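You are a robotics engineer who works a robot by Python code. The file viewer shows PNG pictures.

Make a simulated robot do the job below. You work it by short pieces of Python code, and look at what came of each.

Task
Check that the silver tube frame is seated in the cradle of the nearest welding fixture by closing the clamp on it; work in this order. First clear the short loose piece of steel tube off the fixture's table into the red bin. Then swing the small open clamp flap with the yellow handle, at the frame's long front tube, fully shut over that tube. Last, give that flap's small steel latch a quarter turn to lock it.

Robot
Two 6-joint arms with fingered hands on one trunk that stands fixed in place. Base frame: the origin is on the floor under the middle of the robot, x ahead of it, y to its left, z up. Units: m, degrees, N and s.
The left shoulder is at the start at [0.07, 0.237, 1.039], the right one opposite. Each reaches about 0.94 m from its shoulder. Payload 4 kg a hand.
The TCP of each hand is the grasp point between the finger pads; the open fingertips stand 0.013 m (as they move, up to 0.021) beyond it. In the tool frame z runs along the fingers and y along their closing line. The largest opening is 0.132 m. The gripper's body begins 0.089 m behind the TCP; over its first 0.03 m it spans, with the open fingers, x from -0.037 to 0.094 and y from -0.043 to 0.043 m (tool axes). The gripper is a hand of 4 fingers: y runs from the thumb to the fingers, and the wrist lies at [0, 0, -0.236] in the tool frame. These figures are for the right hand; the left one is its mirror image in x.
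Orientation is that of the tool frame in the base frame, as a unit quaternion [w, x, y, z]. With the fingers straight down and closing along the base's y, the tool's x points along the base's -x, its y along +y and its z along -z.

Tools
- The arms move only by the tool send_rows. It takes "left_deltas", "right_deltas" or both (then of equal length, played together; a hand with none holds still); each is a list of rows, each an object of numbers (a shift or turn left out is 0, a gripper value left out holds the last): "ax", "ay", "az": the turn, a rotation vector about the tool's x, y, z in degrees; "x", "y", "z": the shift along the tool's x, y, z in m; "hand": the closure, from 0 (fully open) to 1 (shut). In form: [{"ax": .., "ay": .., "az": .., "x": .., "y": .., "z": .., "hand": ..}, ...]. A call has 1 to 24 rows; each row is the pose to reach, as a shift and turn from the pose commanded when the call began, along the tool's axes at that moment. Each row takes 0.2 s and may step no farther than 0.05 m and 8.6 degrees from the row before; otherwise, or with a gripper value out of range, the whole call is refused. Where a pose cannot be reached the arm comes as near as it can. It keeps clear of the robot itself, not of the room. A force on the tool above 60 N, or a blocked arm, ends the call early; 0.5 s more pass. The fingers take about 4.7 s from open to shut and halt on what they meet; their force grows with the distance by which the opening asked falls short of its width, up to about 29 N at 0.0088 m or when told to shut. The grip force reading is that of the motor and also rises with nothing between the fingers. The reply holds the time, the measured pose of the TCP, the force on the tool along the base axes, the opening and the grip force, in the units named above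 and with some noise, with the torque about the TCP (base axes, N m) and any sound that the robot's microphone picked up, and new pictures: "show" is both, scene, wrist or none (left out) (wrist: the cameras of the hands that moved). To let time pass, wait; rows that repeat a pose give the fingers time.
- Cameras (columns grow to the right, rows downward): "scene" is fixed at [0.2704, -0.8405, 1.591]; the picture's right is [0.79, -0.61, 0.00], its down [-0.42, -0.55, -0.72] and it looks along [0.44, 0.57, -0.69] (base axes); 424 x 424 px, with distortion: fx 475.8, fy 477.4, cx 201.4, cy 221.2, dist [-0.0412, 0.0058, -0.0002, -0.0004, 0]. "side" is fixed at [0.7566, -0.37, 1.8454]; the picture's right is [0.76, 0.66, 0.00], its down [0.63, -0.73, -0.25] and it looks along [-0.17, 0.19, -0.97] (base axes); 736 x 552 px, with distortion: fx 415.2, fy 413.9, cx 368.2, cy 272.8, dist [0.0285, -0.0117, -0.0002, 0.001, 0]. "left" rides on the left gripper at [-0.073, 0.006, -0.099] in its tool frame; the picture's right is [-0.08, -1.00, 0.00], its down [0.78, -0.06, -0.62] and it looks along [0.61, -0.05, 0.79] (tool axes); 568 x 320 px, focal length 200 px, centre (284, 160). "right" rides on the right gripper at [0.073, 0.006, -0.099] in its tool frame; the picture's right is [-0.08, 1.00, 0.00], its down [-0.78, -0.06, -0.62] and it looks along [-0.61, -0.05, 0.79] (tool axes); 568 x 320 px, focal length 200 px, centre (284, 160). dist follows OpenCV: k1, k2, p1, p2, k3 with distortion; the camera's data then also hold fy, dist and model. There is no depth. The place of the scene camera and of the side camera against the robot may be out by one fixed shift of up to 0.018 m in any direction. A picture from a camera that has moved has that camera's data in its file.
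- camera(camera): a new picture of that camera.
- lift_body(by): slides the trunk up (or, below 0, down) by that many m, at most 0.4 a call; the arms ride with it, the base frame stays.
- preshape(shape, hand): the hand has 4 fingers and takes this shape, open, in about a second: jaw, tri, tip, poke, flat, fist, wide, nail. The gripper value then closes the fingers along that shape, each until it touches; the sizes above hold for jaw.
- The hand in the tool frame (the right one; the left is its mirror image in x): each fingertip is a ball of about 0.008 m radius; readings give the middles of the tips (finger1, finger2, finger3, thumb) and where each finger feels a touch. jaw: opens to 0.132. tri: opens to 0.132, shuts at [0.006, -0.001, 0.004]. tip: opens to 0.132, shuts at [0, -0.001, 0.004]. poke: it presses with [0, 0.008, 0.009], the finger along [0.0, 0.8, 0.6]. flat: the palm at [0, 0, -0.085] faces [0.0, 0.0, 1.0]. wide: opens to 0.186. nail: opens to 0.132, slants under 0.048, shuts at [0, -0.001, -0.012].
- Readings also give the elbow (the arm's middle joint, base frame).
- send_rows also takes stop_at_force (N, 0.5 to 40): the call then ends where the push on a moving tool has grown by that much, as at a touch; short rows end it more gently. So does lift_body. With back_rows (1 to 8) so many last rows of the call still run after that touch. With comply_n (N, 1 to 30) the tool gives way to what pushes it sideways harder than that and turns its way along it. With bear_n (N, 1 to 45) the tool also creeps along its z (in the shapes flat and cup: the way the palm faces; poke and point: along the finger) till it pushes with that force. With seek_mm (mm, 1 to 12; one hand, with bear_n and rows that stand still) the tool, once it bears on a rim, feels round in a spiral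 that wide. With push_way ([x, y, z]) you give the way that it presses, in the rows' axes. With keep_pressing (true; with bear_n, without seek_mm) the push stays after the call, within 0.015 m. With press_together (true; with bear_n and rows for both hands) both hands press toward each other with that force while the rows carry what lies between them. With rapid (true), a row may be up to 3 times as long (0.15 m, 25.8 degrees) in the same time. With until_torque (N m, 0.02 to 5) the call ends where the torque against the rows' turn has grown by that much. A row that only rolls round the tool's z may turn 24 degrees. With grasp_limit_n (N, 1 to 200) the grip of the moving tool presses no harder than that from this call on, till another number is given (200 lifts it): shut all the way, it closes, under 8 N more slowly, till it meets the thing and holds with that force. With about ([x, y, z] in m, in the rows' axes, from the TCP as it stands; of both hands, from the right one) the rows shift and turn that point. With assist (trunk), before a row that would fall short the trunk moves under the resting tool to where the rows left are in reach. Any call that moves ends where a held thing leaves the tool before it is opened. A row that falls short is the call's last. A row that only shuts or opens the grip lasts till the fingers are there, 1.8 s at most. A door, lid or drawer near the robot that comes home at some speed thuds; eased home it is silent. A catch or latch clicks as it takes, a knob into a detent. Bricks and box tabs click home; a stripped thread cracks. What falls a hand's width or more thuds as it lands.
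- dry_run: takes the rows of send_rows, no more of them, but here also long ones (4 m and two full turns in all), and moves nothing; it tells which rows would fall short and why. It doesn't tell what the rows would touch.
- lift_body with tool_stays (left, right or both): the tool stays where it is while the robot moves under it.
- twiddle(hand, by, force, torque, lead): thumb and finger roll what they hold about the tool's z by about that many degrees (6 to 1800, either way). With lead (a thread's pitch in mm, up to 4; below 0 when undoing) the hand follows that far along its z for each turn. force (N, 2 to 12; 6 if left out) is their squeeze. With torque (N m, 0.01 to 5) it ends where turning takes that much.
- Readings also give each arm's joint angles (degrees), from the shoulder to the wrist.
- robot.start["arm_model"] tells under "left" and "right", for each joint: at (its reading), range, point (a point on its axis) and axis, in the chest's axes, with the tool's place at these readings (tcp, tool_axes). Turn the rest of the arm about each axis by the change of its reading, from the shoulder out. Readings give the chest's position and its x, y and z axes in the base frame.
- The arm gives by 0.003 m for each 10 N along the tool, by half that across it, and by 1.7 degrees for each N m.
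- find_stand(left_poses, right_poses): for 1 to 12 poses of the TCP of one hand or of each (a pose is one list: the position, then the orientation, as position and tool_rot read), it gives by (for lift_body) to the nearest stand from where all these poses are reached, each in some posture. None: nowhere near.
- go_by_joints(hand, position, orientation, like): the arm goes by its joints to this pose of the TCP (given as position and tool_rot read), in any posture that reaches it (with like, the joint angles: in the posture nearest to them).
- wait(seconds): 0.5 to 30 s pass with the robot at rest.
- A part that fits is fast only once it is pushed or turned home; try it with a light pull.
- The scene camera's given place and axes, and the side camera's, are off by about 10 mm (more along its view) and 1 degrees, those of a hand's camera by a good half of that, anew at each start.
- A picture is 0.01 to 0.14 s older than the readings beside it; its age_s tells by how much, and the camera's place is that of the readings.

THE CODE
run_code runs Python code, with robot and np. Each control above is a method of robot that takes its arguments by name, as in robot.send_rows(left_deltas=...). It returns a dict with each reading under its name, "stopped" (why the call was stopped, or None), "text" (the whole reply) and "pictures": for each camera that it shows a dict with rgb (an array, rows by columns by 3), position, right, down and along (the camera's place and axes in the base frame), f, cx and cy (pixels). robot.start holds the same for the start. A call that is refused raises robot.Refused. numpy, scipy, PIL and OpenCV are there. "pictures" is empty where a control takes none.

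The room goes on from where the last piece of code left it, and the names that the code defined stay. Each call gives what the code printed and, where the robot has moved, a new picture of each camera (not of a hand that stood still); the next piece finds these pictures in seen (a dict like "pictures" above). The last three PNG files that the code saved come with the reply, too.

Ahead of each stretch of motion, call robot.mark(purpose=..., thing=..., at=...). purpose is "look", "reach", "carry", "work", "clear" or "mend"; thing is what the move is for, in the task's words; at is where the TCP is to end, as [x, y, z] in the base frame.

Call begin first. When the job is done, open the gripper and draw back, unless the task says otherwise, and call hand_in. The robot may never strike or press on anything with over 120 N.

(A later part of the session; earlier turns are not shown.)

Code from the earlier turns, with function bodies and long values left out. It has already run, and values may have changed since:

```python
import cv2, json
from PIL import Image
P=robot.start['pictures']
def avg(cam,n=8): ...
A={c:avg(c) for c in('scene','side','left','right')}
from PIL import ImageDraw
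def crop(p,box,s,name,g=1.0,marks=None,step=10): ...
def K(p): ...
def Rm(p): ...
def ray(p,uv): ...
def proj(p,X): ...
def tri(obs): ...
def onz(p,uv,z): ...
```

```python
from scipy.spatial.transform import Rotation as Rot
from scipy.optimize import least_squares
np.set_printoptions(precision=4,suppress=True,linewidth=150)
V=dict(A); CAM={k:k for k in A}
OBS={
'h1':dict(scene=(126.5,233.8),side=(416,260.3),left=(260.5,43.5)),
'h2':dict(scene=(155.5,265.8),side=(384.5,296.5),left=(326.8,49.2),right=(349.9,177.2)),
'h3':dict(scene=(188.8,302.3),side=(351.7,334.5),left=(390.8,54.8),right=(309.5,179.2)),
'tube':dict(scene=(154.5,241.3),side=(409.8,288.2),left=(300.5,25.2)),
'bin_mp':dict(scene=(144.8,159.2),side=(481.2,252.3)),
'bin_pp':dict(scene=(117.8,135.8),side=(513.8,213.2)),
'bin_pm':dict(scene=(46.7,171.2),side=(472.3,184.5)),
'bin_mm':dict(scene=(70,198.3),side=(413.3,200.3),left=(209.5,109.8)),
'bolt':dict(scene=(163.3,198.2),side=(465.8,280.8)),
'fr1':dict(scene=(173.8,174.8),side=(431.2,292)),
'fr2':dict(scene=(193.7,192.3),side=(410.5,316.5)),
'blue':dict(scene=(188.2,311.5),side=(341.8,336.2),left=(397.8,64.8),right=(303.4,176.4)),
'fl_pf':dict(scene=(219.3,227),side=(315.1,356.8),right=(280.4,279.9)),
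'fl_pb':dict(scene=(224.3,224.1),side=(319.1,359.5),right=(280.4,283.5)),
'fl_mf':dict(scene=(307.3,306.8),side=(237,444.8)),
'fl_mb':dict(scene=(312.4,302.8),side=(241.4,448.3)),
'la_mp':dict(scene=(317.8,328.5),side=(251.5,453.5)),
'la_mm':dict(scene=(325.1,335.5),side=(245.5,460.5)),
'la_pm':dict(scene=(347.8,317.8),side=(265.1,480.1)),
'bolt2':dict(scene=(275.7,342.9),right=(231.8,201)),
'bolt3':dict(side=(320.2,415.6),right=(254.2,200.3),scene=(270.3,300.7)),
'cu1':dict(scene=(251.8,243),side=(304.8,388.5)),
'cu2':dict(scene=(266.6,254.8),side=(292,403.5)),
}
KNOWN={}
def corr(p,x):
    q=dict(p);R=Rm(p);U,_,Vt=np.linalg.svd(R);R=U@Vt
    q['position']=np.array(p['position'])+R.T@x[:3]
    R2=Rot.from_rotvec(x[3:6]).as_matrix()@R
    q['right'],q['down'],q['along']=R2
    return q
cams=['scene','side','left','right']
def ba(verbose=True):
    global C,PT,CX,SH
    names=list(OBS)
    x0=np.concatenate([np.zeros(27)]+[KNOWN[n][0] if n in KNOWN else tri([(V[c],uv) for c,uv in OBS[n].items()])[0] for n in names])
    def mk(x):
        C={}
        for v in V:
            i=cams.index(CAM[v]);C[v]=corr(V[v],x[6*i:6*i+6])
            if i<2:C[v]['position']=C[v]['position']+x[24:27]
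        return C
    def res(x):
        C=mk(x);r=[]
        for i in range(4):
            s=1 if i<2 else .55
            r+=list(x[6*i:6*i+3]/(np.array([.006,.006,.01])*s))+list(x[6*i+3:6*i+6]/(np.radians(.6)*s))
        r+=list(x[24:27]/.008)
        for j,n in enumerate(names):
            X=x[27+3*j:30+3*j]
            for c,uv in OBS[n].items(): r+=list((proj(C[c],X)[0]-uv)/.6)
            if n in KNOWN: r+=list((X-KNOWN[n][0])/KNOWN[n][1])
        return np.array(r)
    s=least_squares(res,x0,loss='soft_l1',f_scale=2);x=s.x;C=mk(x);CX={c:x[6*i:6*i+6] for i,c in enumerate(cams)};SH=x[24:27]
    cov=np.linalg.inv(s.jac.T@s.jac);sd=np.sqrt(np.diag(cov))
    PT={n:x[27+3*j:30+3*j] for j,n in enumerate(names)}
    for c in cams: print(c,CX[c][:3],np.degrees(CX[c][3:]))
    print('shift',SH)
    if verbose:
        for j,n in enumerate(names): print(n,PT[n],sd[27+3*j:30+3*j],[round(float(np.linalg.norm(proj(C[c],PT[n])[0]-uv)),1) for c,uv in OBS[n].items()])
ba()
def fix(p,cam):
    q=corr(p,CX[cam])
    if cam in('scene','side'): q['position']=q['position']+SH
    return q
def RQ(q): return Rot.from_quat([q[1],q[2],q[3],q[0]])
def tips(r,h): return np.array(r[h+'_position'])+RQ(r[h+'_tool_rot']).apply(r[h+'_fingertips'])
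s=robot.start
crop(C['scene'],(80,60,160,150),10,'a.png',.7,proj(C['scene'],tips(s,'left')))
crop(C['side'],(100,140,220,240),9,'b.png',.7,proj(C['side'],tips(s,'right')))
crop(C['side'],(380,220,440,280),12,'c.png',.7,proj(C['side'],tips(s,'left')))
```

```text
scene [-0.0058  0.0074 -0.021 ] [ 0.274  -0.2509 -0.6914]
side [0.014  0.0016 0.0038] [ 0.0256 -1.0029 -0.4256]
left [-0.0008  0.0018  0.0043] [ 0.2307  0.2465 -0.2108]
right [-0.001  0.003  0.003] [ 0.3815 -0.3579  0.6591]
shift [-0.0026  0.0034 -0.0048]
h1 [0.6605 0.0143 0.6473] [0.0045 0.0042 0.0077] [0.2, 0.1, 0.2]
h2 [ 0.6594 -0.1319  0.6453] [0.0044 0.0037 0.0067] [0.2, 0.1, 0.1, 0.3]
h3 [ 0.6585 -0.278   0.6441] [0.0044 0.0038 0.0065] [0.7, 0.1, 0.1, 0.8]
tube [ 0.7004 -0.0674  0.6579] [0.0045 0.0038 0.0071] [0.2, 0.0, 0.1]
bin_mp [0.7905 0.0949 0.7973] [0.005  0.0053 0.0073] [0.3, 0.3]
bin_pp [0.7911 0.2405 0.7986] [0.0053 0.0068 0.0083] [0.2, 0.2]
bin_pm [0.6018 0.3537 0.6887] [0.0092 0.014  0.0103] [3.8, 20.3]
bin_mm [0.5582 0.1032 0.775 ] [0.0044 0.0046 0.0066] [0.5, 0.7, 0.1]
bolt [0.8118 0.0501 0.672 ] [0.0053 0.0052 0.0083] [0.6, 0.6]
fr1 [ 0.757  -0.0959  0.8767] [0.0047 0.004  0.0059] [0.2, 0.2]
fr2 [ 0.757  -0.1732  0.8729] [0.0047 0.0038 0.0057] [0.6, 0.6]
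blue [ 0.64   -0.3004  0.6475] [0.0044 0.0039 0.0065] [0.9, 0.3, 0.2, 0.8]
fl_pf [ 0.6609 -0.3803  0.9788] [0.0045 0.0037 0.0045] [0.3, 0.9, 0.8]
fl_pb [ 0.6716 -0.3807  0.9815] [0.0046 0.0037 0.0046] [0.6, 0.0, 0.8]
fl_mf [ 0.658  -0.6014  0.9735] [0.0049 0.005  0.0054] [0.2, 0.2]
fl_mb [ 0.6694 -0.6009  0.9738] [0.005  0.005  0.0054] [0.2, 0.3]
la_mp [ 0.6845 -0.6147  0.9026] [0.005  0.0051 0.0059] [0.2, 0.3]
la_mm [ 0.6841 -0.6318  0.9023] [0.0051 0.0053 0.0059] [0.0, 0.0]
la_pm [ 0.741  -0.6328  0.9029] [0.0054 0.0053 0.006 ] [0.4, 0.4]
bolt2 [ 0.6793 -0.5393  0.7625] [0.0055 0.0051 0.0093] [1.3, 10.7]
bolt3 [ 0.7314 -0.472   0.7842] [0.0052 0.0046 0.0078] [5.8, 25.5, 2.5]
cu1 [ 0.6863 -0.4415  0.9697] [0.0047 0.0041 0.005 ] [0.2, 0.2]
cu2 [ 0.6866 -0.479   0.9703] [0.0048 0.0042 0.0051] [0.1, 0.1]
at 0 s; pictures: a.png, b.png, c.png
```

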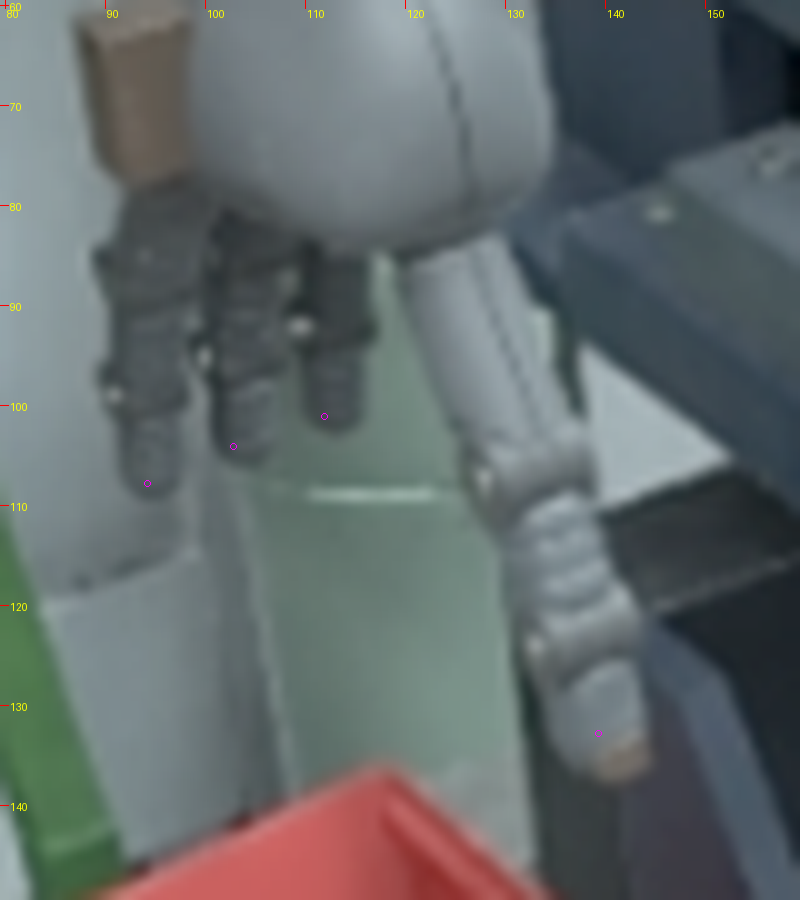

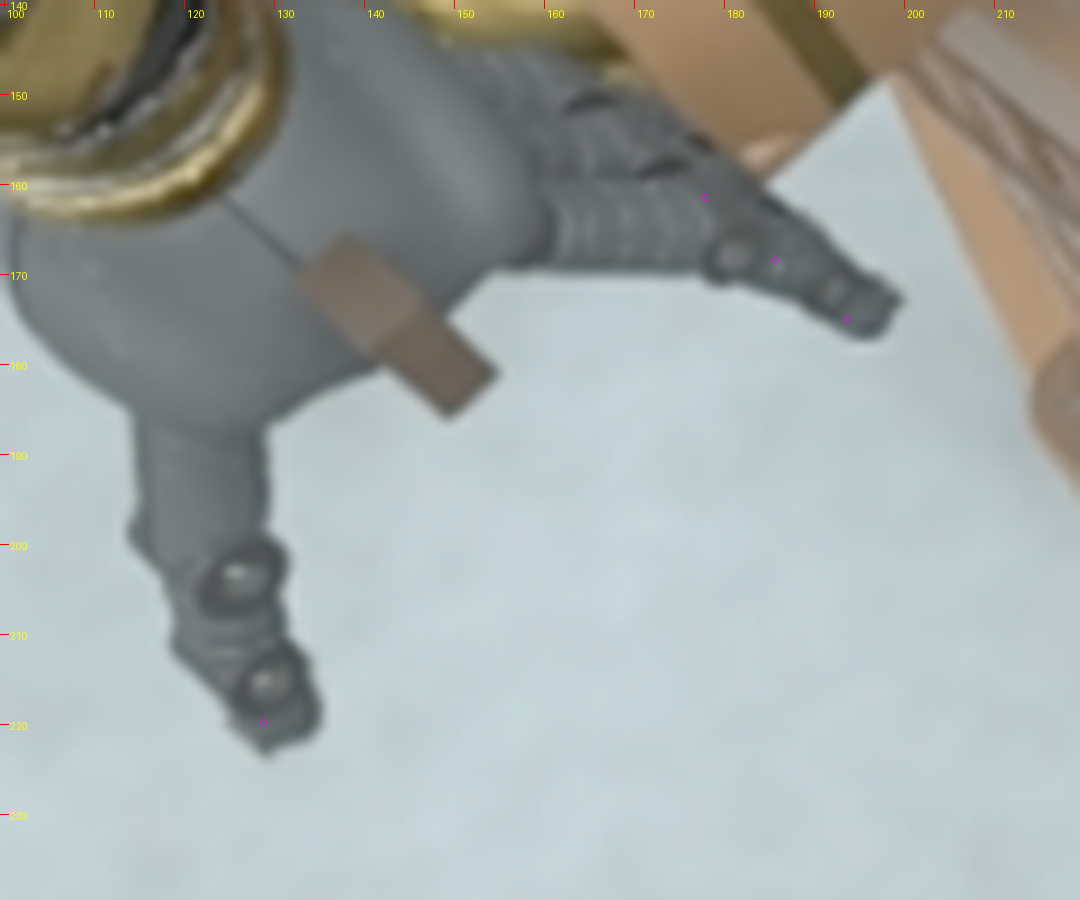

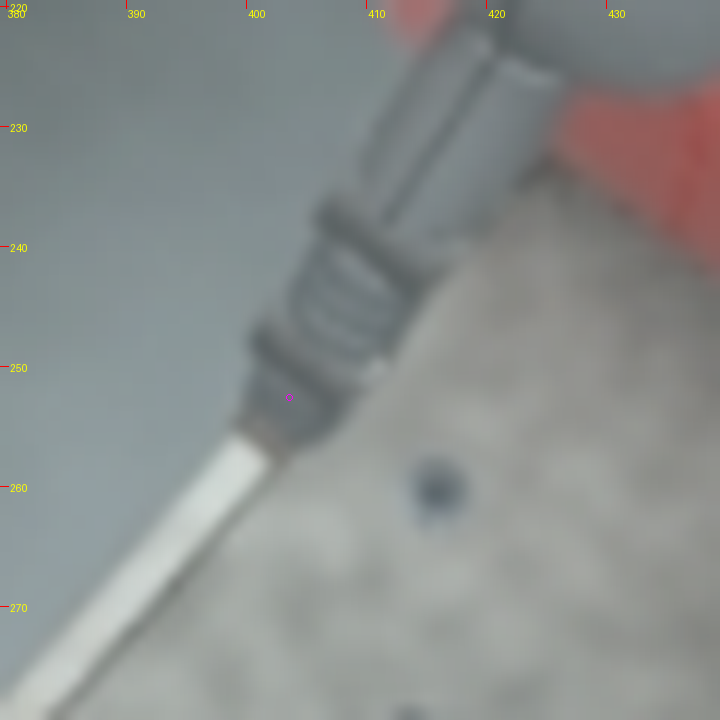

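```python
for n in('bin_pm','bolt2','bolt3'): OBS.pop(n)
OBS['blue'].pop('scene')
OBS['bolt2']=dict(scene=(275.7,342.9),side=(320.2,415.6),right=(254.2,200.3))
tl=tips(s,'left');tr=tips(s,'right');print(tl,tr)
OBS['tl0']=dict(scene=(112.8,100.0));KNOWN['tl0']=(tl[0],.0015)
OBS['tl1']=dict(scene=(103.8,103.2));KNOWN['tl1']=(tl[1],.0015)
OBS['tl2']=dict(scene=(94.3,106.5));KNOWN['tl2']=(tl[2],.0015)
OBS['tl3']=dict(scene=(139.5,133),side=(403.7,252.8));KNOWN['tl3']=(tl[3],.0015)
OBS['tr3']=dict(side=(130,218.6));KNOWN['tr3']=(tr[3],.0015)
OBS['tr2']=dict(side=(195.3,174));KNOWN['tr2']=(tr[2],.0015)
ba()
z=PT['tube'][2]
for uv in[(285.5,24.3),(315.3,26.3),(300.7,18.8),(300,31.8)]: print(onz(C['left'],uv,z))
for uv in[(415.6,280.5),(403,295.6)]: print(onz(C['side'],uv,z))
crop(A['left'],(270,5,330,45),16,'a.png',1)
crop(A['scene'],(0,0,424,424),3,'b.png',.8,step=20)
crop(A['side'],(0,0,736,552),2,'c.png',.8,step=20)
```

```text
[[ 0.6891  0.0369  1.0415]
 [ 0.6655  0.0369  1.0426]
 [ 0.643   0.0363  1.0417]
 [ 0.6662 -0.1132  1.0429]] [[ 0.1975 -0.269   1.0675]
 [ 0.2211 -0.2696  1.0681]
 [ 0.2434 -0.2695  1.0677]
 [ 0.22   -0.418   1.0686]]
scene [ 0.001   0.0061 -0.012 ] [0.3129 0.2565 0.0214]
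side [ 0.0083 -0.0028  0.0033] [ 0.1807 -1.2435 -0.118 ]
left [-0.001   0.0015  0.003 ] [ 0.19    0.1169 -0.0587]
right [ 0.0009  0.0022 -0.0063] [ 0.2532 -0.0807  0.0545]
shift [ 0.0001  0.0018 -0.0033]
h1 [0.6611 0.0148 0.6456] [0.0026 0.0031 0.0051] [0.1, 0.1, 0.0]
h2 [ 0.661  -0.1319  0.6454] [0.0025 0.0024 0.0045] [0.2, 0.1, 0.1, 0.1]
h3 [ 0.6608 -0.2782  0.6447] [0.0025 0.0021 0.0046] [0.2, 0.1, 0.1, 0.2]
tube [ 0.7016 -0.0671  0.6577] [0.0027 0.0026 0.0048] [0.1, 0.1, 0.0]
bin_mp [0.79   0.0982 0.7941] [0.0029 0.004  0.0048] [0.1, 0.1]
bin_pp [0.79   0.2465 0.7927] [0.0032 0.0054 0.0055] [0.2, 0.2]
bin_mm [0.5572 0.1042 0.7715] [0.002  0.0035 0.0041] [0.6, 0.7, 0.1]
bolt [0.8121 0.053  0.6696] [0.0035 0.0042 0.006 ] [0.2, 0.2]
fr1 [ 0.7569 -0.0954  0.8768] [0.0022 0.0025 0.0035] [0.1, 0.1]
fr2 [ 0.7572 -0.1733  0.8744] [0.0022 0.0022 0.0035] [0.3, 0.3]
blue [ 0.6426 -0.301   0.6478] [0.0026 0.0022 0.0049] [0.1, 0.1, 0.1]
fl_pf [ 0.6621 -0.3823  0.9822] [0.0018 0.0016 0.0029] [0.5, 0.6, 0.4]
fl_pb [ 0.6725 -0.3826  0.985 ] [0.0018 0.0016 0.0029] [0.2, 0.3, 0.2]
fl_mf [ 0.6605 -0.6013  0.9814] [0.0021 0.0023 0.004 ] [0.1, 0.1]
fl_mb [ 0.6719 -0.6007  0.9817] [0.0022 0.0023 0.004 ] [0.2, 0.3]
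la_mp [ 0.6873 -0.6141  0.9115] [0.0022 0.0024 0.0044] [0.2, 0.2]
la_mm [ 0.687  -0.631   0.9115] [0.0023 0.0025 0.0045] [0.0, 0.0]
la_pm [ 0.7431 -0.6315  0.9123] [0.0024 0.0026 0.0046] [0.1, 0.1]
cu1 [ 0.6877 -0.4425  0.975 ] [0.0019 0.0018 0.0034] [0.2, 0.3]
cu2 [ 0.6882 -0.4798  0.9763] [0.002  0.0018 0.0036] [0.1, 0.1]
bolt2 [ 0.7403 -0.4967  0.6634] [0.0029 0.0024 0.0052] [0.1, 0.2, 0.2]
tl0 [0.6893 0.0369 1.0416] [0.0012 0.0014 0.0012] [0.1]
tl1 [0.6658 0.0366 1.0423] [0.0012 0.0014 0.0012] [0.2]
tl2 [0.6426 0.0367 1.0421] [0.0012 0.0014 0.0012] [0.2]
tl3 [ 0.6658 -0.1138  1.0424] [0.0012 0.0012 0.0013] [0.2, 0.2]
tr3 [ 0.2201 -0.4182  1.0685] [0.0013 0.0012 0.0014] [0.1]
tr2 [ 0.2437 -0.2692  1.0675] [0.0013 0.0012 0.0014] [0.1]
[ 0.7008 -0.0367  0.6577]
[ 0.7021 -0.0974  0.6577]
[ 0.7122 -0.0662  0.6577]
[ 0.6903 -0.0676  0.6577]
[ 0.7001 -0.0382  0.6577]
[ 0.7008 -0.0974  0.6577]
at 0 s; pictures: a.png, b.png, c.png
```

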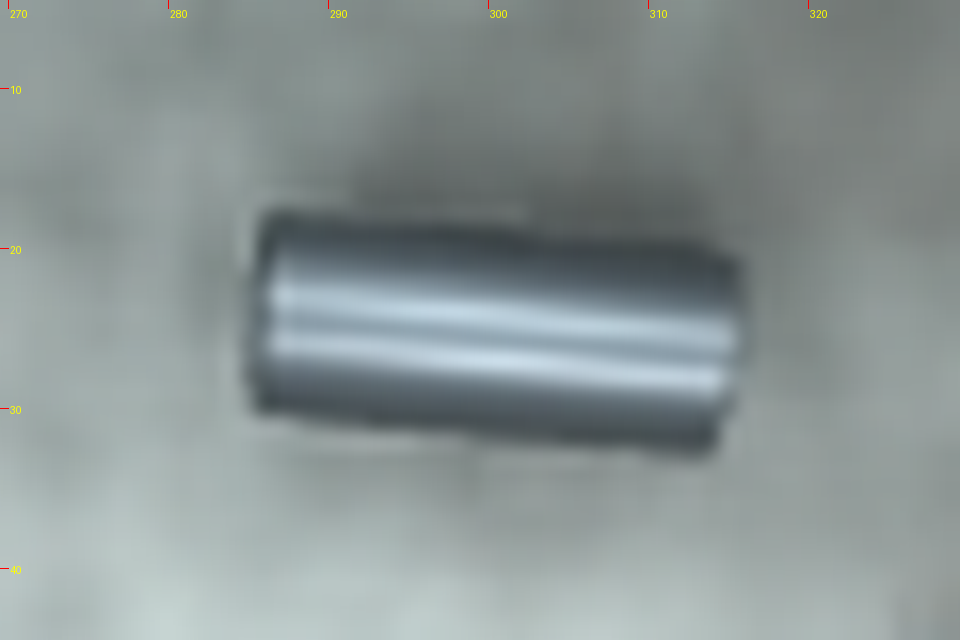

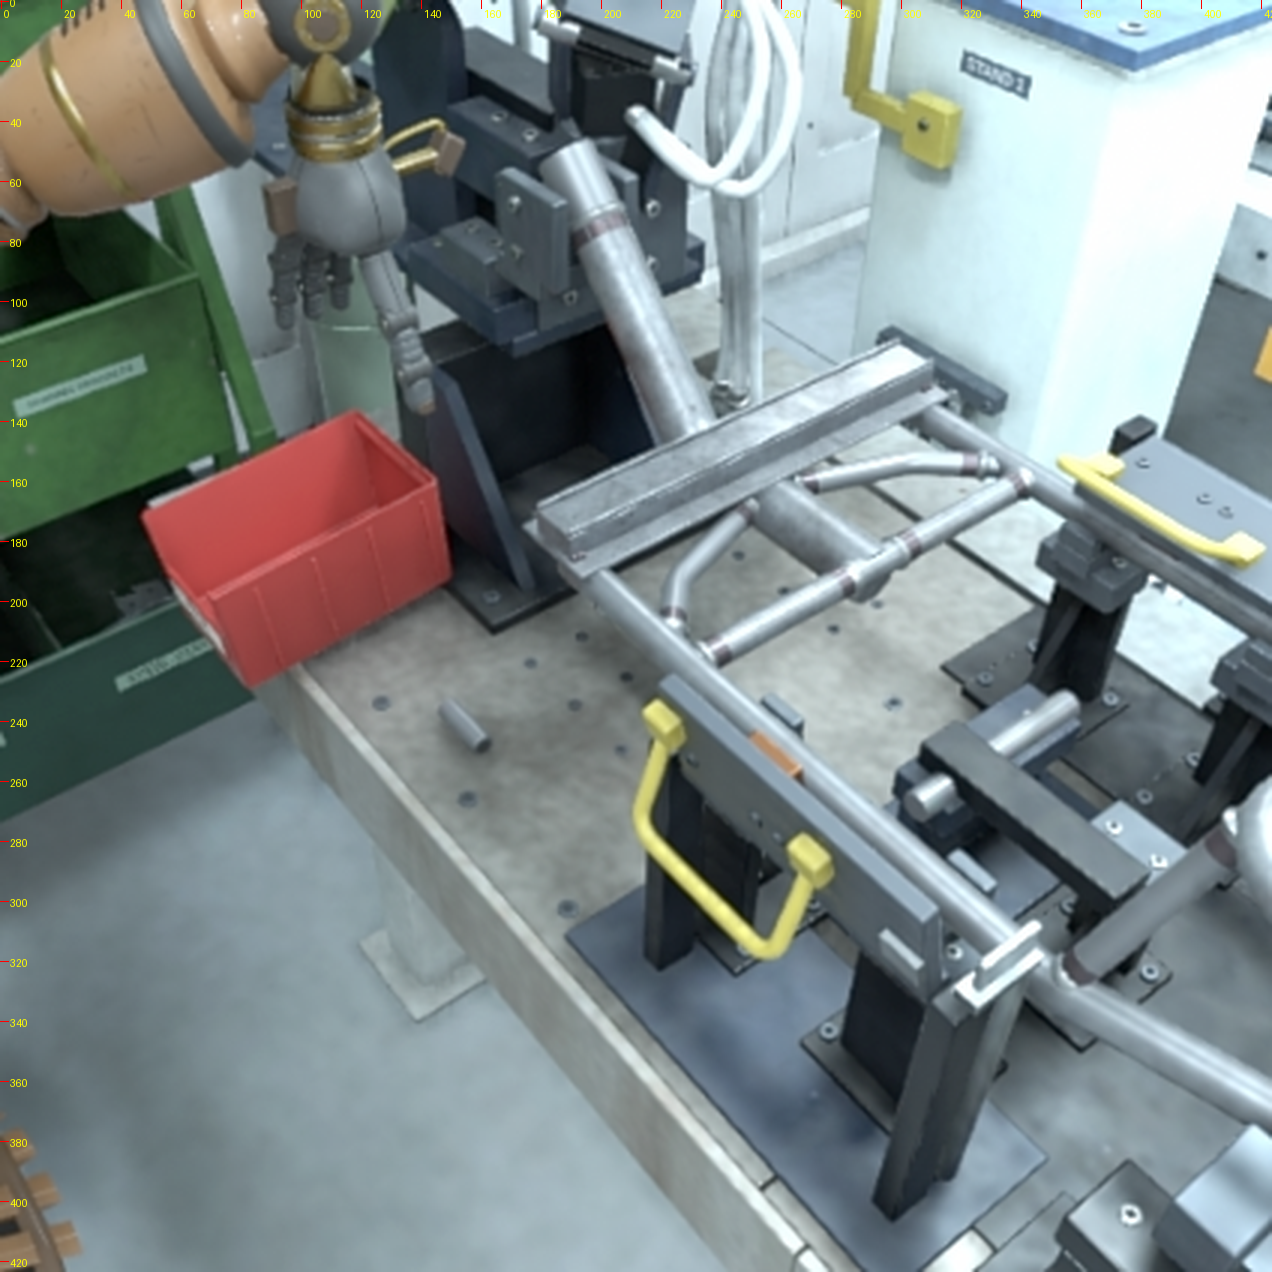

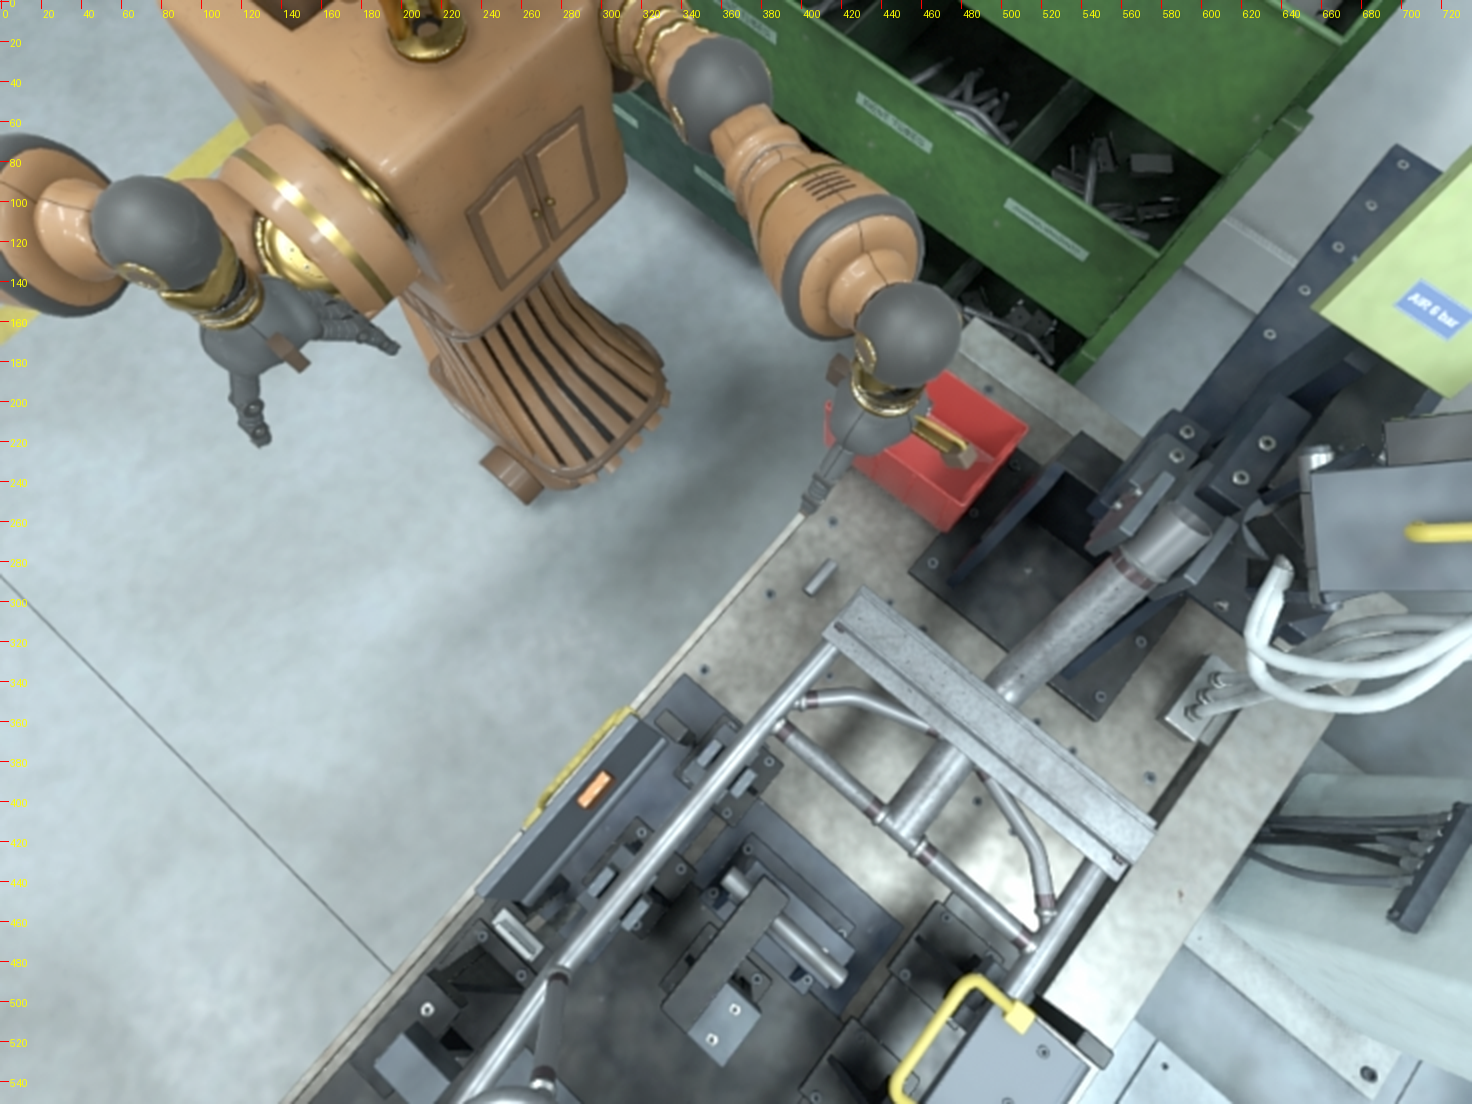

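```python
def ony(p,uv,y):
    o,d=ray(p,uv);return o+d*(y-o[1])/d[1]
def onx(p,uv,x):
    o,d=ray(p,uv);return o+d*(x-o[0])/d[0]
def yline(obs):
    # line parallel to y seen in several cams -> (x,z)
    M=[];b=[]
    for p,uv in obs:
        o,d=ray(p,uv);n=np.array([d[2],-d[0]]);n/=np.linalg.norm(n);M.append(n);b.append(n@o[[0,2]])
    x=np.linalg.lstsq(np.array(M),np.array(b),rcond=None)[0];return x,np.array(M)@x-b
print('bar',yline([(C['scene'],(220,283.3)),(C['scene'],(245,308)),(C['right'],(240,234.7)),(C['right'],(265,233.7)),(C['side'],(290,376)),(C['side'],(280,387.5))]))
print('blockP',tri([(C['scene'],(220.5,241)),(C['right'],(276.2,268))]),'blockM',tri([(C['scene'],(269.5,286)),(C['right'],(224.5,269))]))
print('hinge',yline([(C['side'],(331,370.5)),(C['side'],(262.5,451)),(C['right'],(240,249.5))]))
for z in(.89,.90,.91): print('post top',z,[onz(C['side'],uv,z) for uv in[(332.7,354),(326.8,361),(338.5,370.5),(344,364)]],[onz(C['right'],uv,z) for uv in[(284,249.7),(291,249.7),(284,255.5)]])
print('frame tube',yline([(C['side'],(340,412)),(C['side'],(300,458.5)),(C['scene'],(280,265)),(C['scene'],(320,300))]))
print('fin',tri([(C['scene'],(327.3,321.4)),(C['side'],(248.3,460.7))]),tri([(C['scene'],(345.5,307.3)),(C['side'],(265,476.5))]))
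print('strike',tri([(C['scene'],(292.5,311)),(C['right'],(209.5,262.3))]))
AM=robot.start['arm_model']
def fk(h,q,cz=1.0388,full=False):
    m=AM[h];R=np.eye(3);t=np.zeros(3);pts=[]
    for i in range(7):
        p=np.array(m['point'][i]);pts.append(R@p+t+[0,0,cz])
        if i==2: continue
        a=np.array(m['axis'][i]);a/=np.linalg.norm(a)
        Ri=Rot.from_rotvec(a*np.radians(q[i]-m['at'][i])).as_matrix()
        t=t+R@(p-Ri@p);R=R@Ri
    T=R@np.array(m['tcp'])+t+[0,0,cz];RR=Rot.from_matrix(R@np.array(m['tool_axes']).T)
    return (T,RR,pts) if full else (T,RR)
def ik(h,p,R,q0,cz=1.0388):
    idx=[0,1,3,4,5,6];rg=np.array(AM[h]['range'])[idx]
    def f(x):
        q=np.zeros(7);q[idx]=x;T,RR=fk(h,q,cz);return np.r_[(T-p)*1000,np.degrees((RR*R.inv()).as_rotvec())*3]
    s=least_squares(f,np.clip(np.array(q0,float)[idx],rg[:,0]+.01,rg[:,1]-.01),bounds=(rg[:,0],rg[:,1]))
    q=np.zeros(7);q[idx]=s.x;return q,float(np.linalg.norm(s.fun))
def RZY(z,y):
    z=np.array(z,float);z/=np.linalg.norm(z);y=np.array(y,float);y-=z*(y@z);y/=np.linalg.norm(y);return Rot.from_matrix(np.array([np.cross(y,z),y,z]).T)
def Rax(ax,d): return Rot.from_euler(ax,d,degrees=True)
DOWN=RZY([0,0,-1],[0,1,0])
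for cz in(1.0388,1.08,1.12):
  for th in(10,12,14,16):
    for ph in(6,9):
        R=Rax('y',-ph)*Rax('x',-th)*Rax('z',-90)*DOWN
        q,e=ik('left',np.array([.7012,-.065,.658])-R.apply([0,0,.009]),R,[70,-20,0,30,10,-90,30],cz);print(cz,th,ph,R.apply([0,0,1]),q.round(1),round(e,1))
```

```text
bar (array([0.6367, 0.8742]), array([ 0.0011,  0.0012, -0.0008, -0.0006, -0.0007, -0.0005]))
blockP (array([ 0.6572, -0.3919,  0.9565]), [0.0008, 0.0008]) blockM (array([ 0.6576, -0.5224,  0.9546]), [0.0011, 0.0011])
hinge (array([0.6986, 0.8826]), array([-0.0003,  0.0003, -0.    ]))
post top 0.89 [array([ 0.6777, -0.3558,  0.89  ]), array([ 0.6779, -0.3758,  0.89  ]), array([ 0.7115, -0.3743,  0.89  ]), array([ 0.7114, -0.3558,  0.89  ])] [array([ 0.6956, -0.3759,  0.89  ]), array([ 0.6972, -0.356 ,  0.89  ]), array([ 0.7294, -0.3785,  0.89  ])]
post top 0.9 [array([ 0.6785, -0.3558,  0.9   ]), array([ 0.6788, -0.3757,  0.9   ]), array([ 0.712 , -0.3742,  0.9   ]), array([ 0.7119, -0.3558,  0.9   ])] [array([ 0.6765, -0.3745,  0.9   ]), array([ 0.678 , -0.3553,  0.9   ]), array([ 0.7091, -0.377 ,  0.9   ])]
post top 0.91 [array([ 0.6794, -0.3559,  0.91  ]), array([ 0.6797, -0.3755,  0.91  ]), array([ 0.7125, -0.374 ,  0.91  ]), array([ 0.7124, -0.3559,  0.91  ])] [array([ 0.6574, -0.373 ,  0.91  ]), array([ 0.6588, -0.3545,  0.91  ]), array([ 0.6888, -0.3754,  0.91  ])]
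frame tube (array([0.7711, 0.8589]), array([ 0.0013, -0.0013,  0.0004, -0.0004]))
fin (array([ 0.6942, -0.6219,  0.9351]), [0.0013, 0.0013]) (array([ 0.7397, -0.6215,  0.9346]), [0.0015, 0.0015])
strike (array([ 0.6672, -0.5715,  0.9312]), [0.0, 0.0])
1.0388 10 6 [ 0.1029 -0.1736 -0.9794] [ 56.1 -23.    0.   39.6  -3.2 -90.   17.6] 7.6
1.0388 10 9 [ 0.1541 -0.1736 -0.9727] [ 53.4 -23.    0.   44.3  -3.5 -89.8  16.1] 12.8
1.0388 12 6 [ 0.1022 -0.2079 -0.9728] [ 54.3 -23.    0.   42.9  -2.6 -90.4  17. ] 4.1
1.0388 12 9 [ 0.153  -0.2079 -0.9661] [ 51.7 -23.    0.   47.   -2.9 -90.   15.5] 9.2
1.0388 14 6 [ 0.1014 -0.2419 -0.965 ] [ 52.6 -23.    0.   45.7  -2.  -90.6  16.5] 0.5
1.0388 14 9 [ 0.1518 -0.2419 -0.9583] [ 50.3 -23.    0.   49.5  -2.3 -90.1  15. ] 5.4
1.0388 16 6 [ 0.1005 -0.2756 -0.956 ] [ 51.8 -22.4   0.   47.   -0.1 -90.6  15.9] 0.0
1.0388 16 9 [ 0.1504 -0.2756 -0.9494] [ 48.9 -23.    0.   51.7  -1.6 -90.   14.5] 1.7
1.08 10 6 [ 0.1029 -0.1736 -0.9794] [ 54.8 -23.    0.   35.2  -4.7 -83.7  17.7] 2.8
1.08 10 9 [ 0.1541 -0.1736 -0.9727] [ 51.8 -23.    0.   40.2  -5.2 -83.7  16.2] 8.1
1.08 12 6 [ 0.1022 -0.2079 -0.9728] [ 52.9 -22.9   0.   38.5  -3.9 -84.2  16.9] 0.0
1.08 12 9 [ 0.153  -0.2079 -0.9661] [ 50.  -23.    0.   43.2  -4.5 -84.   15.5] 4.4
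1.08 14 6 [ 0.1014 -0.2419 -0.965 ] [ 52.  -22.3   0.   40.   -1.8 -84.3  16. ] 0.0
1.08 14 9 [ 0.1518 -0.2419 -0.9583] [ 48.4 -23.    0.   45.9  -3.9 -84.1  14.8] 0.7
1.08 16 6 [ 0.1005 -0.2756 -0.956 ] [ 51.2 -21.6   0.   41.3   0.4 -84.4  15.1] 0.0
1.08 16 9 [ 0.1504 -0.2756 -0.9494] [ 47.6 -22.5   0.   47.2  -1.8 -84.1  14. ] 0.0
1.12 10 6 [ 0.1029 -0.1736 -0.9794] [ 55.9 -22.5   0.   26.4  -4.8 -75.7  18.3] 0.0
1.12 10 9 [ 0.1541 -0.1736 -0.9727] [ 51.1 -23.    0.   34.6  -6.9 -76.8  16.9] 2.2
1.12 12 6 [ 0.1022 -0.2079 -0.9728] [ 54.5 -21.9   0.   29.   -2.9 -76.3  16.9] 0.0
1.12 12 9 [ 0.153  -0.2079 -0.9661] [ 49.5 -22.8   0.   37.5  -5.7 -77.2  15.9] 0.0
1.12 14 6 [ 0.1014 -0.2419 -0.965 ] [ 53.4 -21.3   0.   31.1  -0.8 -76.7  15.7] 0.0
1.12 14 9 [ 0.1518 -0.2419 -0.9583] [ 48.7 -22.1   0.   38.9  -3.4 -77.3  14.7] 0.0
1.12 16 6 [ 0.1005 -0.2756 -0.956 ] [ 52.4 -20.7   0.   32.8   1.4 -76.9  14.5] 0.0
1.12 16 9 [ 0.1504 -0.2756 -0.9494] [ 48.  -21.5   0.   40.1  -1.  -77.3  13.5] 0.0
at 0 s; pictures: none, as the robot has not moved
```

```python
from scipy.spatial.transform import Slerp
LAST=dict(robot.start)
CMD={h:(np.array(LAST[h+'_position']),RQ(LAST[h+'_tool_rot'])) for h in('left','right')}
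def meas(h): return np.array(LAST[h+'_position']),RQ(LAST[h+'_tool_rot'])
def rows_of(h,path):
    p0,R0=CMD[h];rows=[]
    for p,R,g in path:
        d=R0.inv().apply(np.array(p)-p0);a=np.degrees((R0.inv()*R).as_rotvec())
        r=dict(x=float(d[0]),y=float(d[1]),z=float(d[2]),ax=float(a[0]),ay=float(a[1]),az=float(a[2]))
        if g is not None:r['hand']=float(g)
        rows.append(r)
    return rows
def steps(h,path):
    q=[CMD[h]]+[(p,R) for p,R,g in path]
    return max(np.linalg.norm(a[0]-b[0]) for a,b in zip(q,q[1:])),max(np.degrees((a[1].inv()*b[1]).magnitude()) for a,b in zip(q,q[1:]))
def go(h,path,**k):
    r=robot.send_rows(**{h+'_deltas':rows_of(h,path)},**k);LAST.update(r)
    if r['stopped'] or 'comply_n' in k or 'bear_n' in k: CMD[h]=meas(h)
    else: CMD[h]=(np.array(path[-1][0]),path[-1][1])
    print(r['text']);p,R=meas(h);print('stopped',r['stopped'],'err',p-path[-1][0],np.degrees((R*path[-1][1].inv()).as_rotvec()))
    return r
def dry(h,path): print(steps(h,path),robot.dry_run(**{h+'_deltas':rows_of(h,path)})['text'])
def ease(t): return t*t*(3-2*t)
def sl(Ra,Rb,t): return Ra*Rot.from_rotvec((Ra.inv()*Rb).as_rotvec()*t)
def bez(ps,t):
    ps=[np.array(p,float) for p in ps]
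    while len(ps)>1: ps=[a+(b-a)*t for a,b in zip(ps,ps[1:])]
    return ps[0]
def chk(h,path,q=None):
    q=LAST[h+'_joint angles'] if q is None else q
    for p,R,g in path:
        q,e=ik(h,p,R,q,LAST['chest position'][2]);print(np.array(p),q.round(0),round(e,1))
    return q
TUBE=np.array([.7012,-.0665,.6575])
Rg=Rax('z',1)*Rax('y',-6)*Rax('x',-15)*Rax('z',-90)*DOWN
Pg=TUBE-Rg.apply([0,-.001,.009])
Ppre=Pg-Rg.apply([0,0,.06])
p0,R0=CMD['left'];w0=p0-R0.apply([0,0,.236]);w1=Ppre-Rg.apply([0,0,.236]);print(w0,w1)
N=19;path=[]
for i in range(1,N+1):
    t=ease(i/N);w=bez([w0,[.665,.02,1.17],[.67,.02,1.03],w1],t);R=sl(R0,Rg,t)
    path.append((w+R.apply([0,0,.236]),R,min(.65,.65*i/16)))
chk('left',path);dry('left',path)
for p,R,g in path[5:16]: print(p+R.apply([.03,.085,-.04]),p+R.apply([.094,.025,-.1]))
```

```text
[ 0.667  -0.0377  1.2831] [0.67   0.0119 0.9506]
[ 0.6666 -0.0361  1.0444] [ 111.  -23.    0.    2.    9. -111.  114.] 0.7
[ 0.668  -0.0329  1.0365] [ 110.  -23.    0.    2.    8. -111.  112.] 3.3
[ 0.6703 -0.0285  1.0241] [ 109.  -23.    0.    2.    8. -110.  108.] 7.2
[ 0.6732 -0.0235  1.0075] [ 108.  -22.    0.    2.    7. -110.  103.] 11.9
[ 0.6767 -0.0187  0.9873] [ 106.  -22.    0.    2.    6. -108.   98.] 17.0
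[ 0.6804 -0.0148  0.9642] [ 104.  -21.    0.    2.    6. -107.   91.] 22.0
[ 0.6842 -0.0122  0.9388] [ 101.  -21.    0.    2.    5. -104.   84.] 26.6
[ 0.6879 -0.0113  0.9119] [  99.  -21.    0.    2.    5. -102.   77.] 30.5
[ 0.6912 -0.0121  0.8845] [  96.  -21.    0.    2.    5. -100.   70.] 33.4
[ 0.6939 -0.0146  0.8574] [ 94. -20.   0.   2.   5. -97.  62.] 35.4
[ 0.696  -0.0183  0.8314] [ 91. -20.   0.   2.   6. -94.  55.] 36.5
[ 0.6973 -0.023   0.8073] [ 89. -20.   0.   2.   6. -91.  48.] 36.7
[ 0.6979 -0.0282  0.7857] [ 87. -20.   0.   2.   7. -89.  41.] 36.4
[ 0.6978 -0.0335  0.7671] [ 85. -20.   0.   2.   7. -87.  35.] 35.6
[ 0.6973 -0.0384  0.7517] [ 84. -20.   0.   2.   8. -85.  29.] 34.7
[ 0.6965 -0.0427  0.7396] [ 83. -20.   0.   2.   9. -84.  25.] 33.8
[ 0.6957 -0.0459  0.731 ] [ 82. -20.   0.   2.   9. -83.  21.] 33.0
[ 0.6951 -0.048   0.7257] [ 82. -20.   0.   2.   9. -82.  19.] 32.5
[ 0.6949 -0.0487  0.7239] [ 81. -20.   0.   2.   9. -82.  18.] 32.3
(np.float64(0.027636081689986706), np.float64(7.175457109186344)) left hand would fall short: row 2, 3, 4, 5, 6, 7, 8, 9, 10, 11, 12, 13, 14, 15, 16, 17, 18, 19 (row 2: joint 2, 3 at its end (1 is at the shoulder); short by 0.008 m and 2.0 degrees; the last pose is in reach with the trunk moved by 0.2 m; with assist the robot looks for a place from which the rows are in reach)
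left fingertips at the last pose, as now bent (base frame): [[0.769, -0.071, 0.733], [0.769, -0.049, 0.728], [0.77, -0.027, 0.722], [0.62, -0.051, 0.713]]
[0.6807 0.0768 1.0008] [0.596  0.046  1.0572]
[0.6939 0.0791 0.9747] [0.6052 0.0584 1.0295]
[0.7074 0.0786 0.9473] [0.6158 0.0691 1.0003]
[0.7207 0.0752 0.9196] [0.6275 0.0773 0.9705]
[0.7332 0.0689 0.8924] [0.6398 0.083  0.9411]
[0.7442 0.0602 0.8666] [0.6522 0.086  0.913 ]
[0.7536 0.0496 0.8429] [0.6643 0.0866 0.8871]
[0.7612 0.0381 0.8219] [0.6756 0.0851 0.8639]
[0.7668 0.0265 0.804 ] [0.6856 0.0822 0.844 ]
[0.7707 0.0155 0.7894] [0.6942 0.0785 0.8276]
[0.7732 0.006  0.7781] [0.701  0.0747 0.8149]
at 0 s; pictures: scene, side
```

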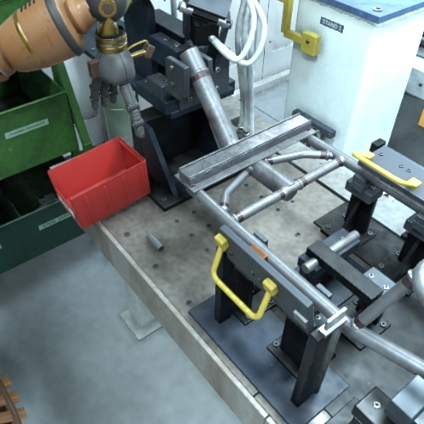

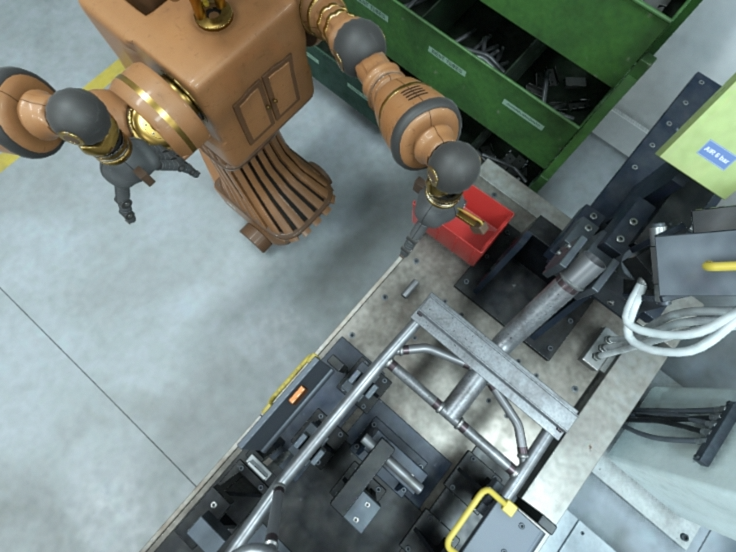

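```python
q0=np.array(LAST['left_joint angles']);q1,e=ik('left',Ppre,Rg,[55,-20,0,45,0,-90,16]);print(q1,e)
for j in range(2,40,4):
    q=q0.copy();q[3]=j;T,R,pts=fk('left',q,full=True);print(j,round(np.linalg.norm(pts[5]-pts[1]),4),end='; ')
print()
path=[]
for i in range(1,N+1):
    t=ease(i/N);q=q0+(q1-q0)*t;T,R=fk('left',q);path.append((T,R,min(.65,.65*i/16)))
    print(q.round(0),T,T+R.apply([-.031,.085,0]),T+R.apply([-.094,.025,-.1]))
dry('left',path)
```

```text
[  52.3056  -23.        0.       56.087    -1.4234 -100.2226   17.1174] 0.24521603822068652
2 0.701; 6 0.7023; 10 0.7028; 14 0.7024; 18 0.7012; 22 0.6991; 26 0.6962; 30 0.6924; 34 0.6877; 38 0.6823; 
[ 111.  -23.    0.    3.    9. -112.  114.] [ 0.6674 -0.0373  1.0456] [0.6995 0.0472 1.0454] [ 0.7619 -0.0135  1.1454]
[ 109.  -23.    0.    4.    8. -111.  112.] [ 0.6712 -0.039   1.0385] [0.7067 0.0443 1.0379] [ 0.7664 -0.0183  1.1383]
[ 107.  -23.    0.    6.    8. -111.  108.] [ 0.6769 -0.0414  1.0272] [0.7176 0.0394 1.0259] [ 0.7728 -0.0257  1.1273]
[ 104.  -23.    0.    8.    8. -110.  104.] [ 0.6838 -0.0444  1.0122] [0.731  0.0327 1.0101] [ 0.7802 -0.0353  1.1127]
[ 101.  -23.    0.   12.    7. -110.   98.] [ 0.6913 -0.0478  0.9939] [0.7459 0.0244 0.9911] [ 0.7873 -0.0465  1.0952]
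[  97.  -23.    0.   15.    6. -109.   92.] [ 0.6988 -0.0512  0.9728] [0.7609 0.0145 0.9695] [ 0.7931 -0.0585  1.0753]
[  93.  -23.    0.   19.    6. -108.   85.] [ 0.7055 -0.0544  0.9494] [0.7749 0.0035 0.946 ] [ 0.7968 -0.0707  1.0536]
[  89.  -23.    0.   23.    5. -107.   77.] [ 0.7111 -0.0571  0.9244] [ 0.7871 -0.0082  0.9213] [ 0.7978 -0.0824  1.0307]
[  84.  -23.    0.   27.    4. -106.   70.] [ 0.7151 -0.0591  0.8984] [ 0.7966 -0.02    0.8963] [ 0.7958 -0.0928  1.0071]
[  79.  -23.    0.   31.    3. -106.   62.] [ 0.7174 -0.0604  0.872 ] [ 0.8031 -0.0315  0.8716] [ 0.7906 -0.1015  0.9834]
[  75.  -23.    0.   36.    2. -105.   55.] [ 0.7179 -0.0607  0.8461] [ 0.8064 -0.042   0.8477] [ 0.7827 -0.1083  0.9601]
[  70.  -23.    0.   40.    2. -104.   47.] [ 0.7167 -0.0602  0.8212] [ 0.8066 -0.0514  0.8253] [ 0.7725 -0.1129  0.9377]
[  66.  -23.    0.   43.    1. -103.   40.] [ 0.714  -0.0589  0.798 ] [ 0.8043 -0.0592  0.8048] [ 0.7607 -0.1157  0.9166]
[  62.  -23.    0.   47.    0. -102.   34.] [ 0.7104 -0.057   0.7772] [ 0.8    -0.0654  0.7866] [ 0.7483 -0.1167  0.8974]
[  59.  -23.    0.   50.   -0. -102.   28.] [ 0.7062 -0.0547  0.7591] [ 0.7945 -0.0701  0.771 ] [ 0.7361 -0.1166  0.8805]
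[  56.  -23.    0.   52.   -1. -101.   24.] [ 0.702  -0.0525  0.7443] [ 0.7889 -0.0734  0.7583] [ 0.7252 -0.1157  0.8665]
[  54.  -23.    0.   54.   -1. -101.   20.] [ 0.6984 -0.0505  0.7333] [ 0.7839 -0.0755  0.7488] [ 0.7163 -0.1145  0.8559]
[  53.  -23.    0.   56.   -1. -100.   18.] [ 0.6959 -0.0491  0.7263] [ 0.7805 -0.0767  0.7428] [ 0.7105 -0.1136  0.8491]
[  52.  -23.    0.   56.   -1. -100.   17.] [ 0.695  -0.0486  0.7239] [ 0.7792 -0.0771  0.7407] [ 0.7084 -0.1132  0.8468]
(np.float64(0.02645861529246807), np.float64(7.27863247226498)) left hand would fall short: row 14, 15, 16, 17, 18, 19 (row 14: the arm would meet the robot's body; short by 0.017 m and 4.0 degrees; the last pose is in reach with the trunk moved by 0.2 m; with assist the robot looks for a place from which the rows are in reach)
left fingertips at the last pose, as now bent (base frame): [[0.769, -0.071, 0.733], [0.769, -0.049, 0.727], [0.77, -0.027, 0.722], [0.62, -0.051, 0.713]]
at 0 s; pictures: scene, side
```

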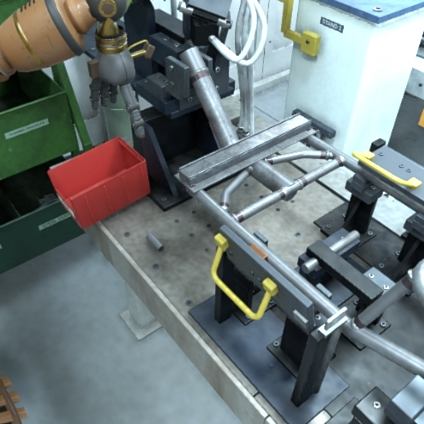

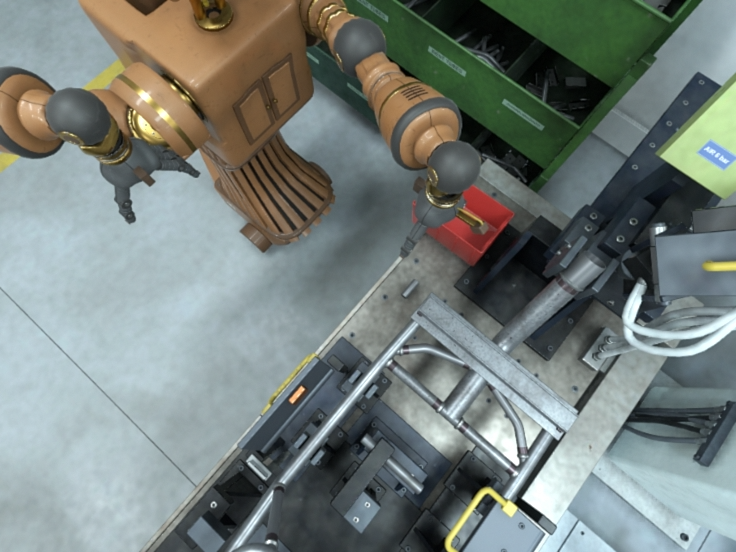

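```python
def WQ(R): x=R.as_quat();return [float(x[3]),float(x[0]),float(x[1]),float(x[2])]
def pose(p,R): return [float(v) for v in p]+WQ(R)
for j1 in(60,55,50,45,40):
    for j2 in(-22,-20,-18,-16,-14,-12):
        qq=np.array([j1,j2,0,45,0,-90,16.]);path=[fk('left',q0+(qq-q0)*ease(i/N))+(None,) for i in range(1,N+1)]
        t=robot.dry_run(left_deltas=rows_of('left',path))['text']
        if 'fall short' not in t: print(j1,j2,t[:60]);break
    else: print(j1,t[:200])
for th in(5,10,14,18,22):
    for ph in(0,6):
        R=Rax('z',1)*Rax('y',-ph)*Rax('x',-th)*Rax('z',-90)*DOWN;P=TUBE-R.apply([0,0,.009])
        print(th,ph,robot.find_stand(left_poses=[pose(P,R)])['text'])
```

```text
60 -20 every row is in reach
left fingertips at the last pose, as n
55 left hand would fall short: row 10, 11, 12, 13, 14, 15, 16, 17, 18, 19 (row 10: joint 3 at its end (1 is at the shoulder); short by 0.022 m and 4.0 degrees; another posture of the arm reaches the last
50 -18 every row is in reach
left fingertips at the last pose, as n
45 -16 every row is in reach
left fingertips at the last pose, as n
40 -12 every row is in reach
left fingertips at the last pose, as n
5 0 by: None
5 6 by: None
10 0 by: None
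10 6 by: None
14 0 by: None
14 6 by: None
18 0 by: None
18 6 by: -0.3
22 0 by: -0.1
22 6 by: -0.2
at 0 s; pictures: scene, side
```

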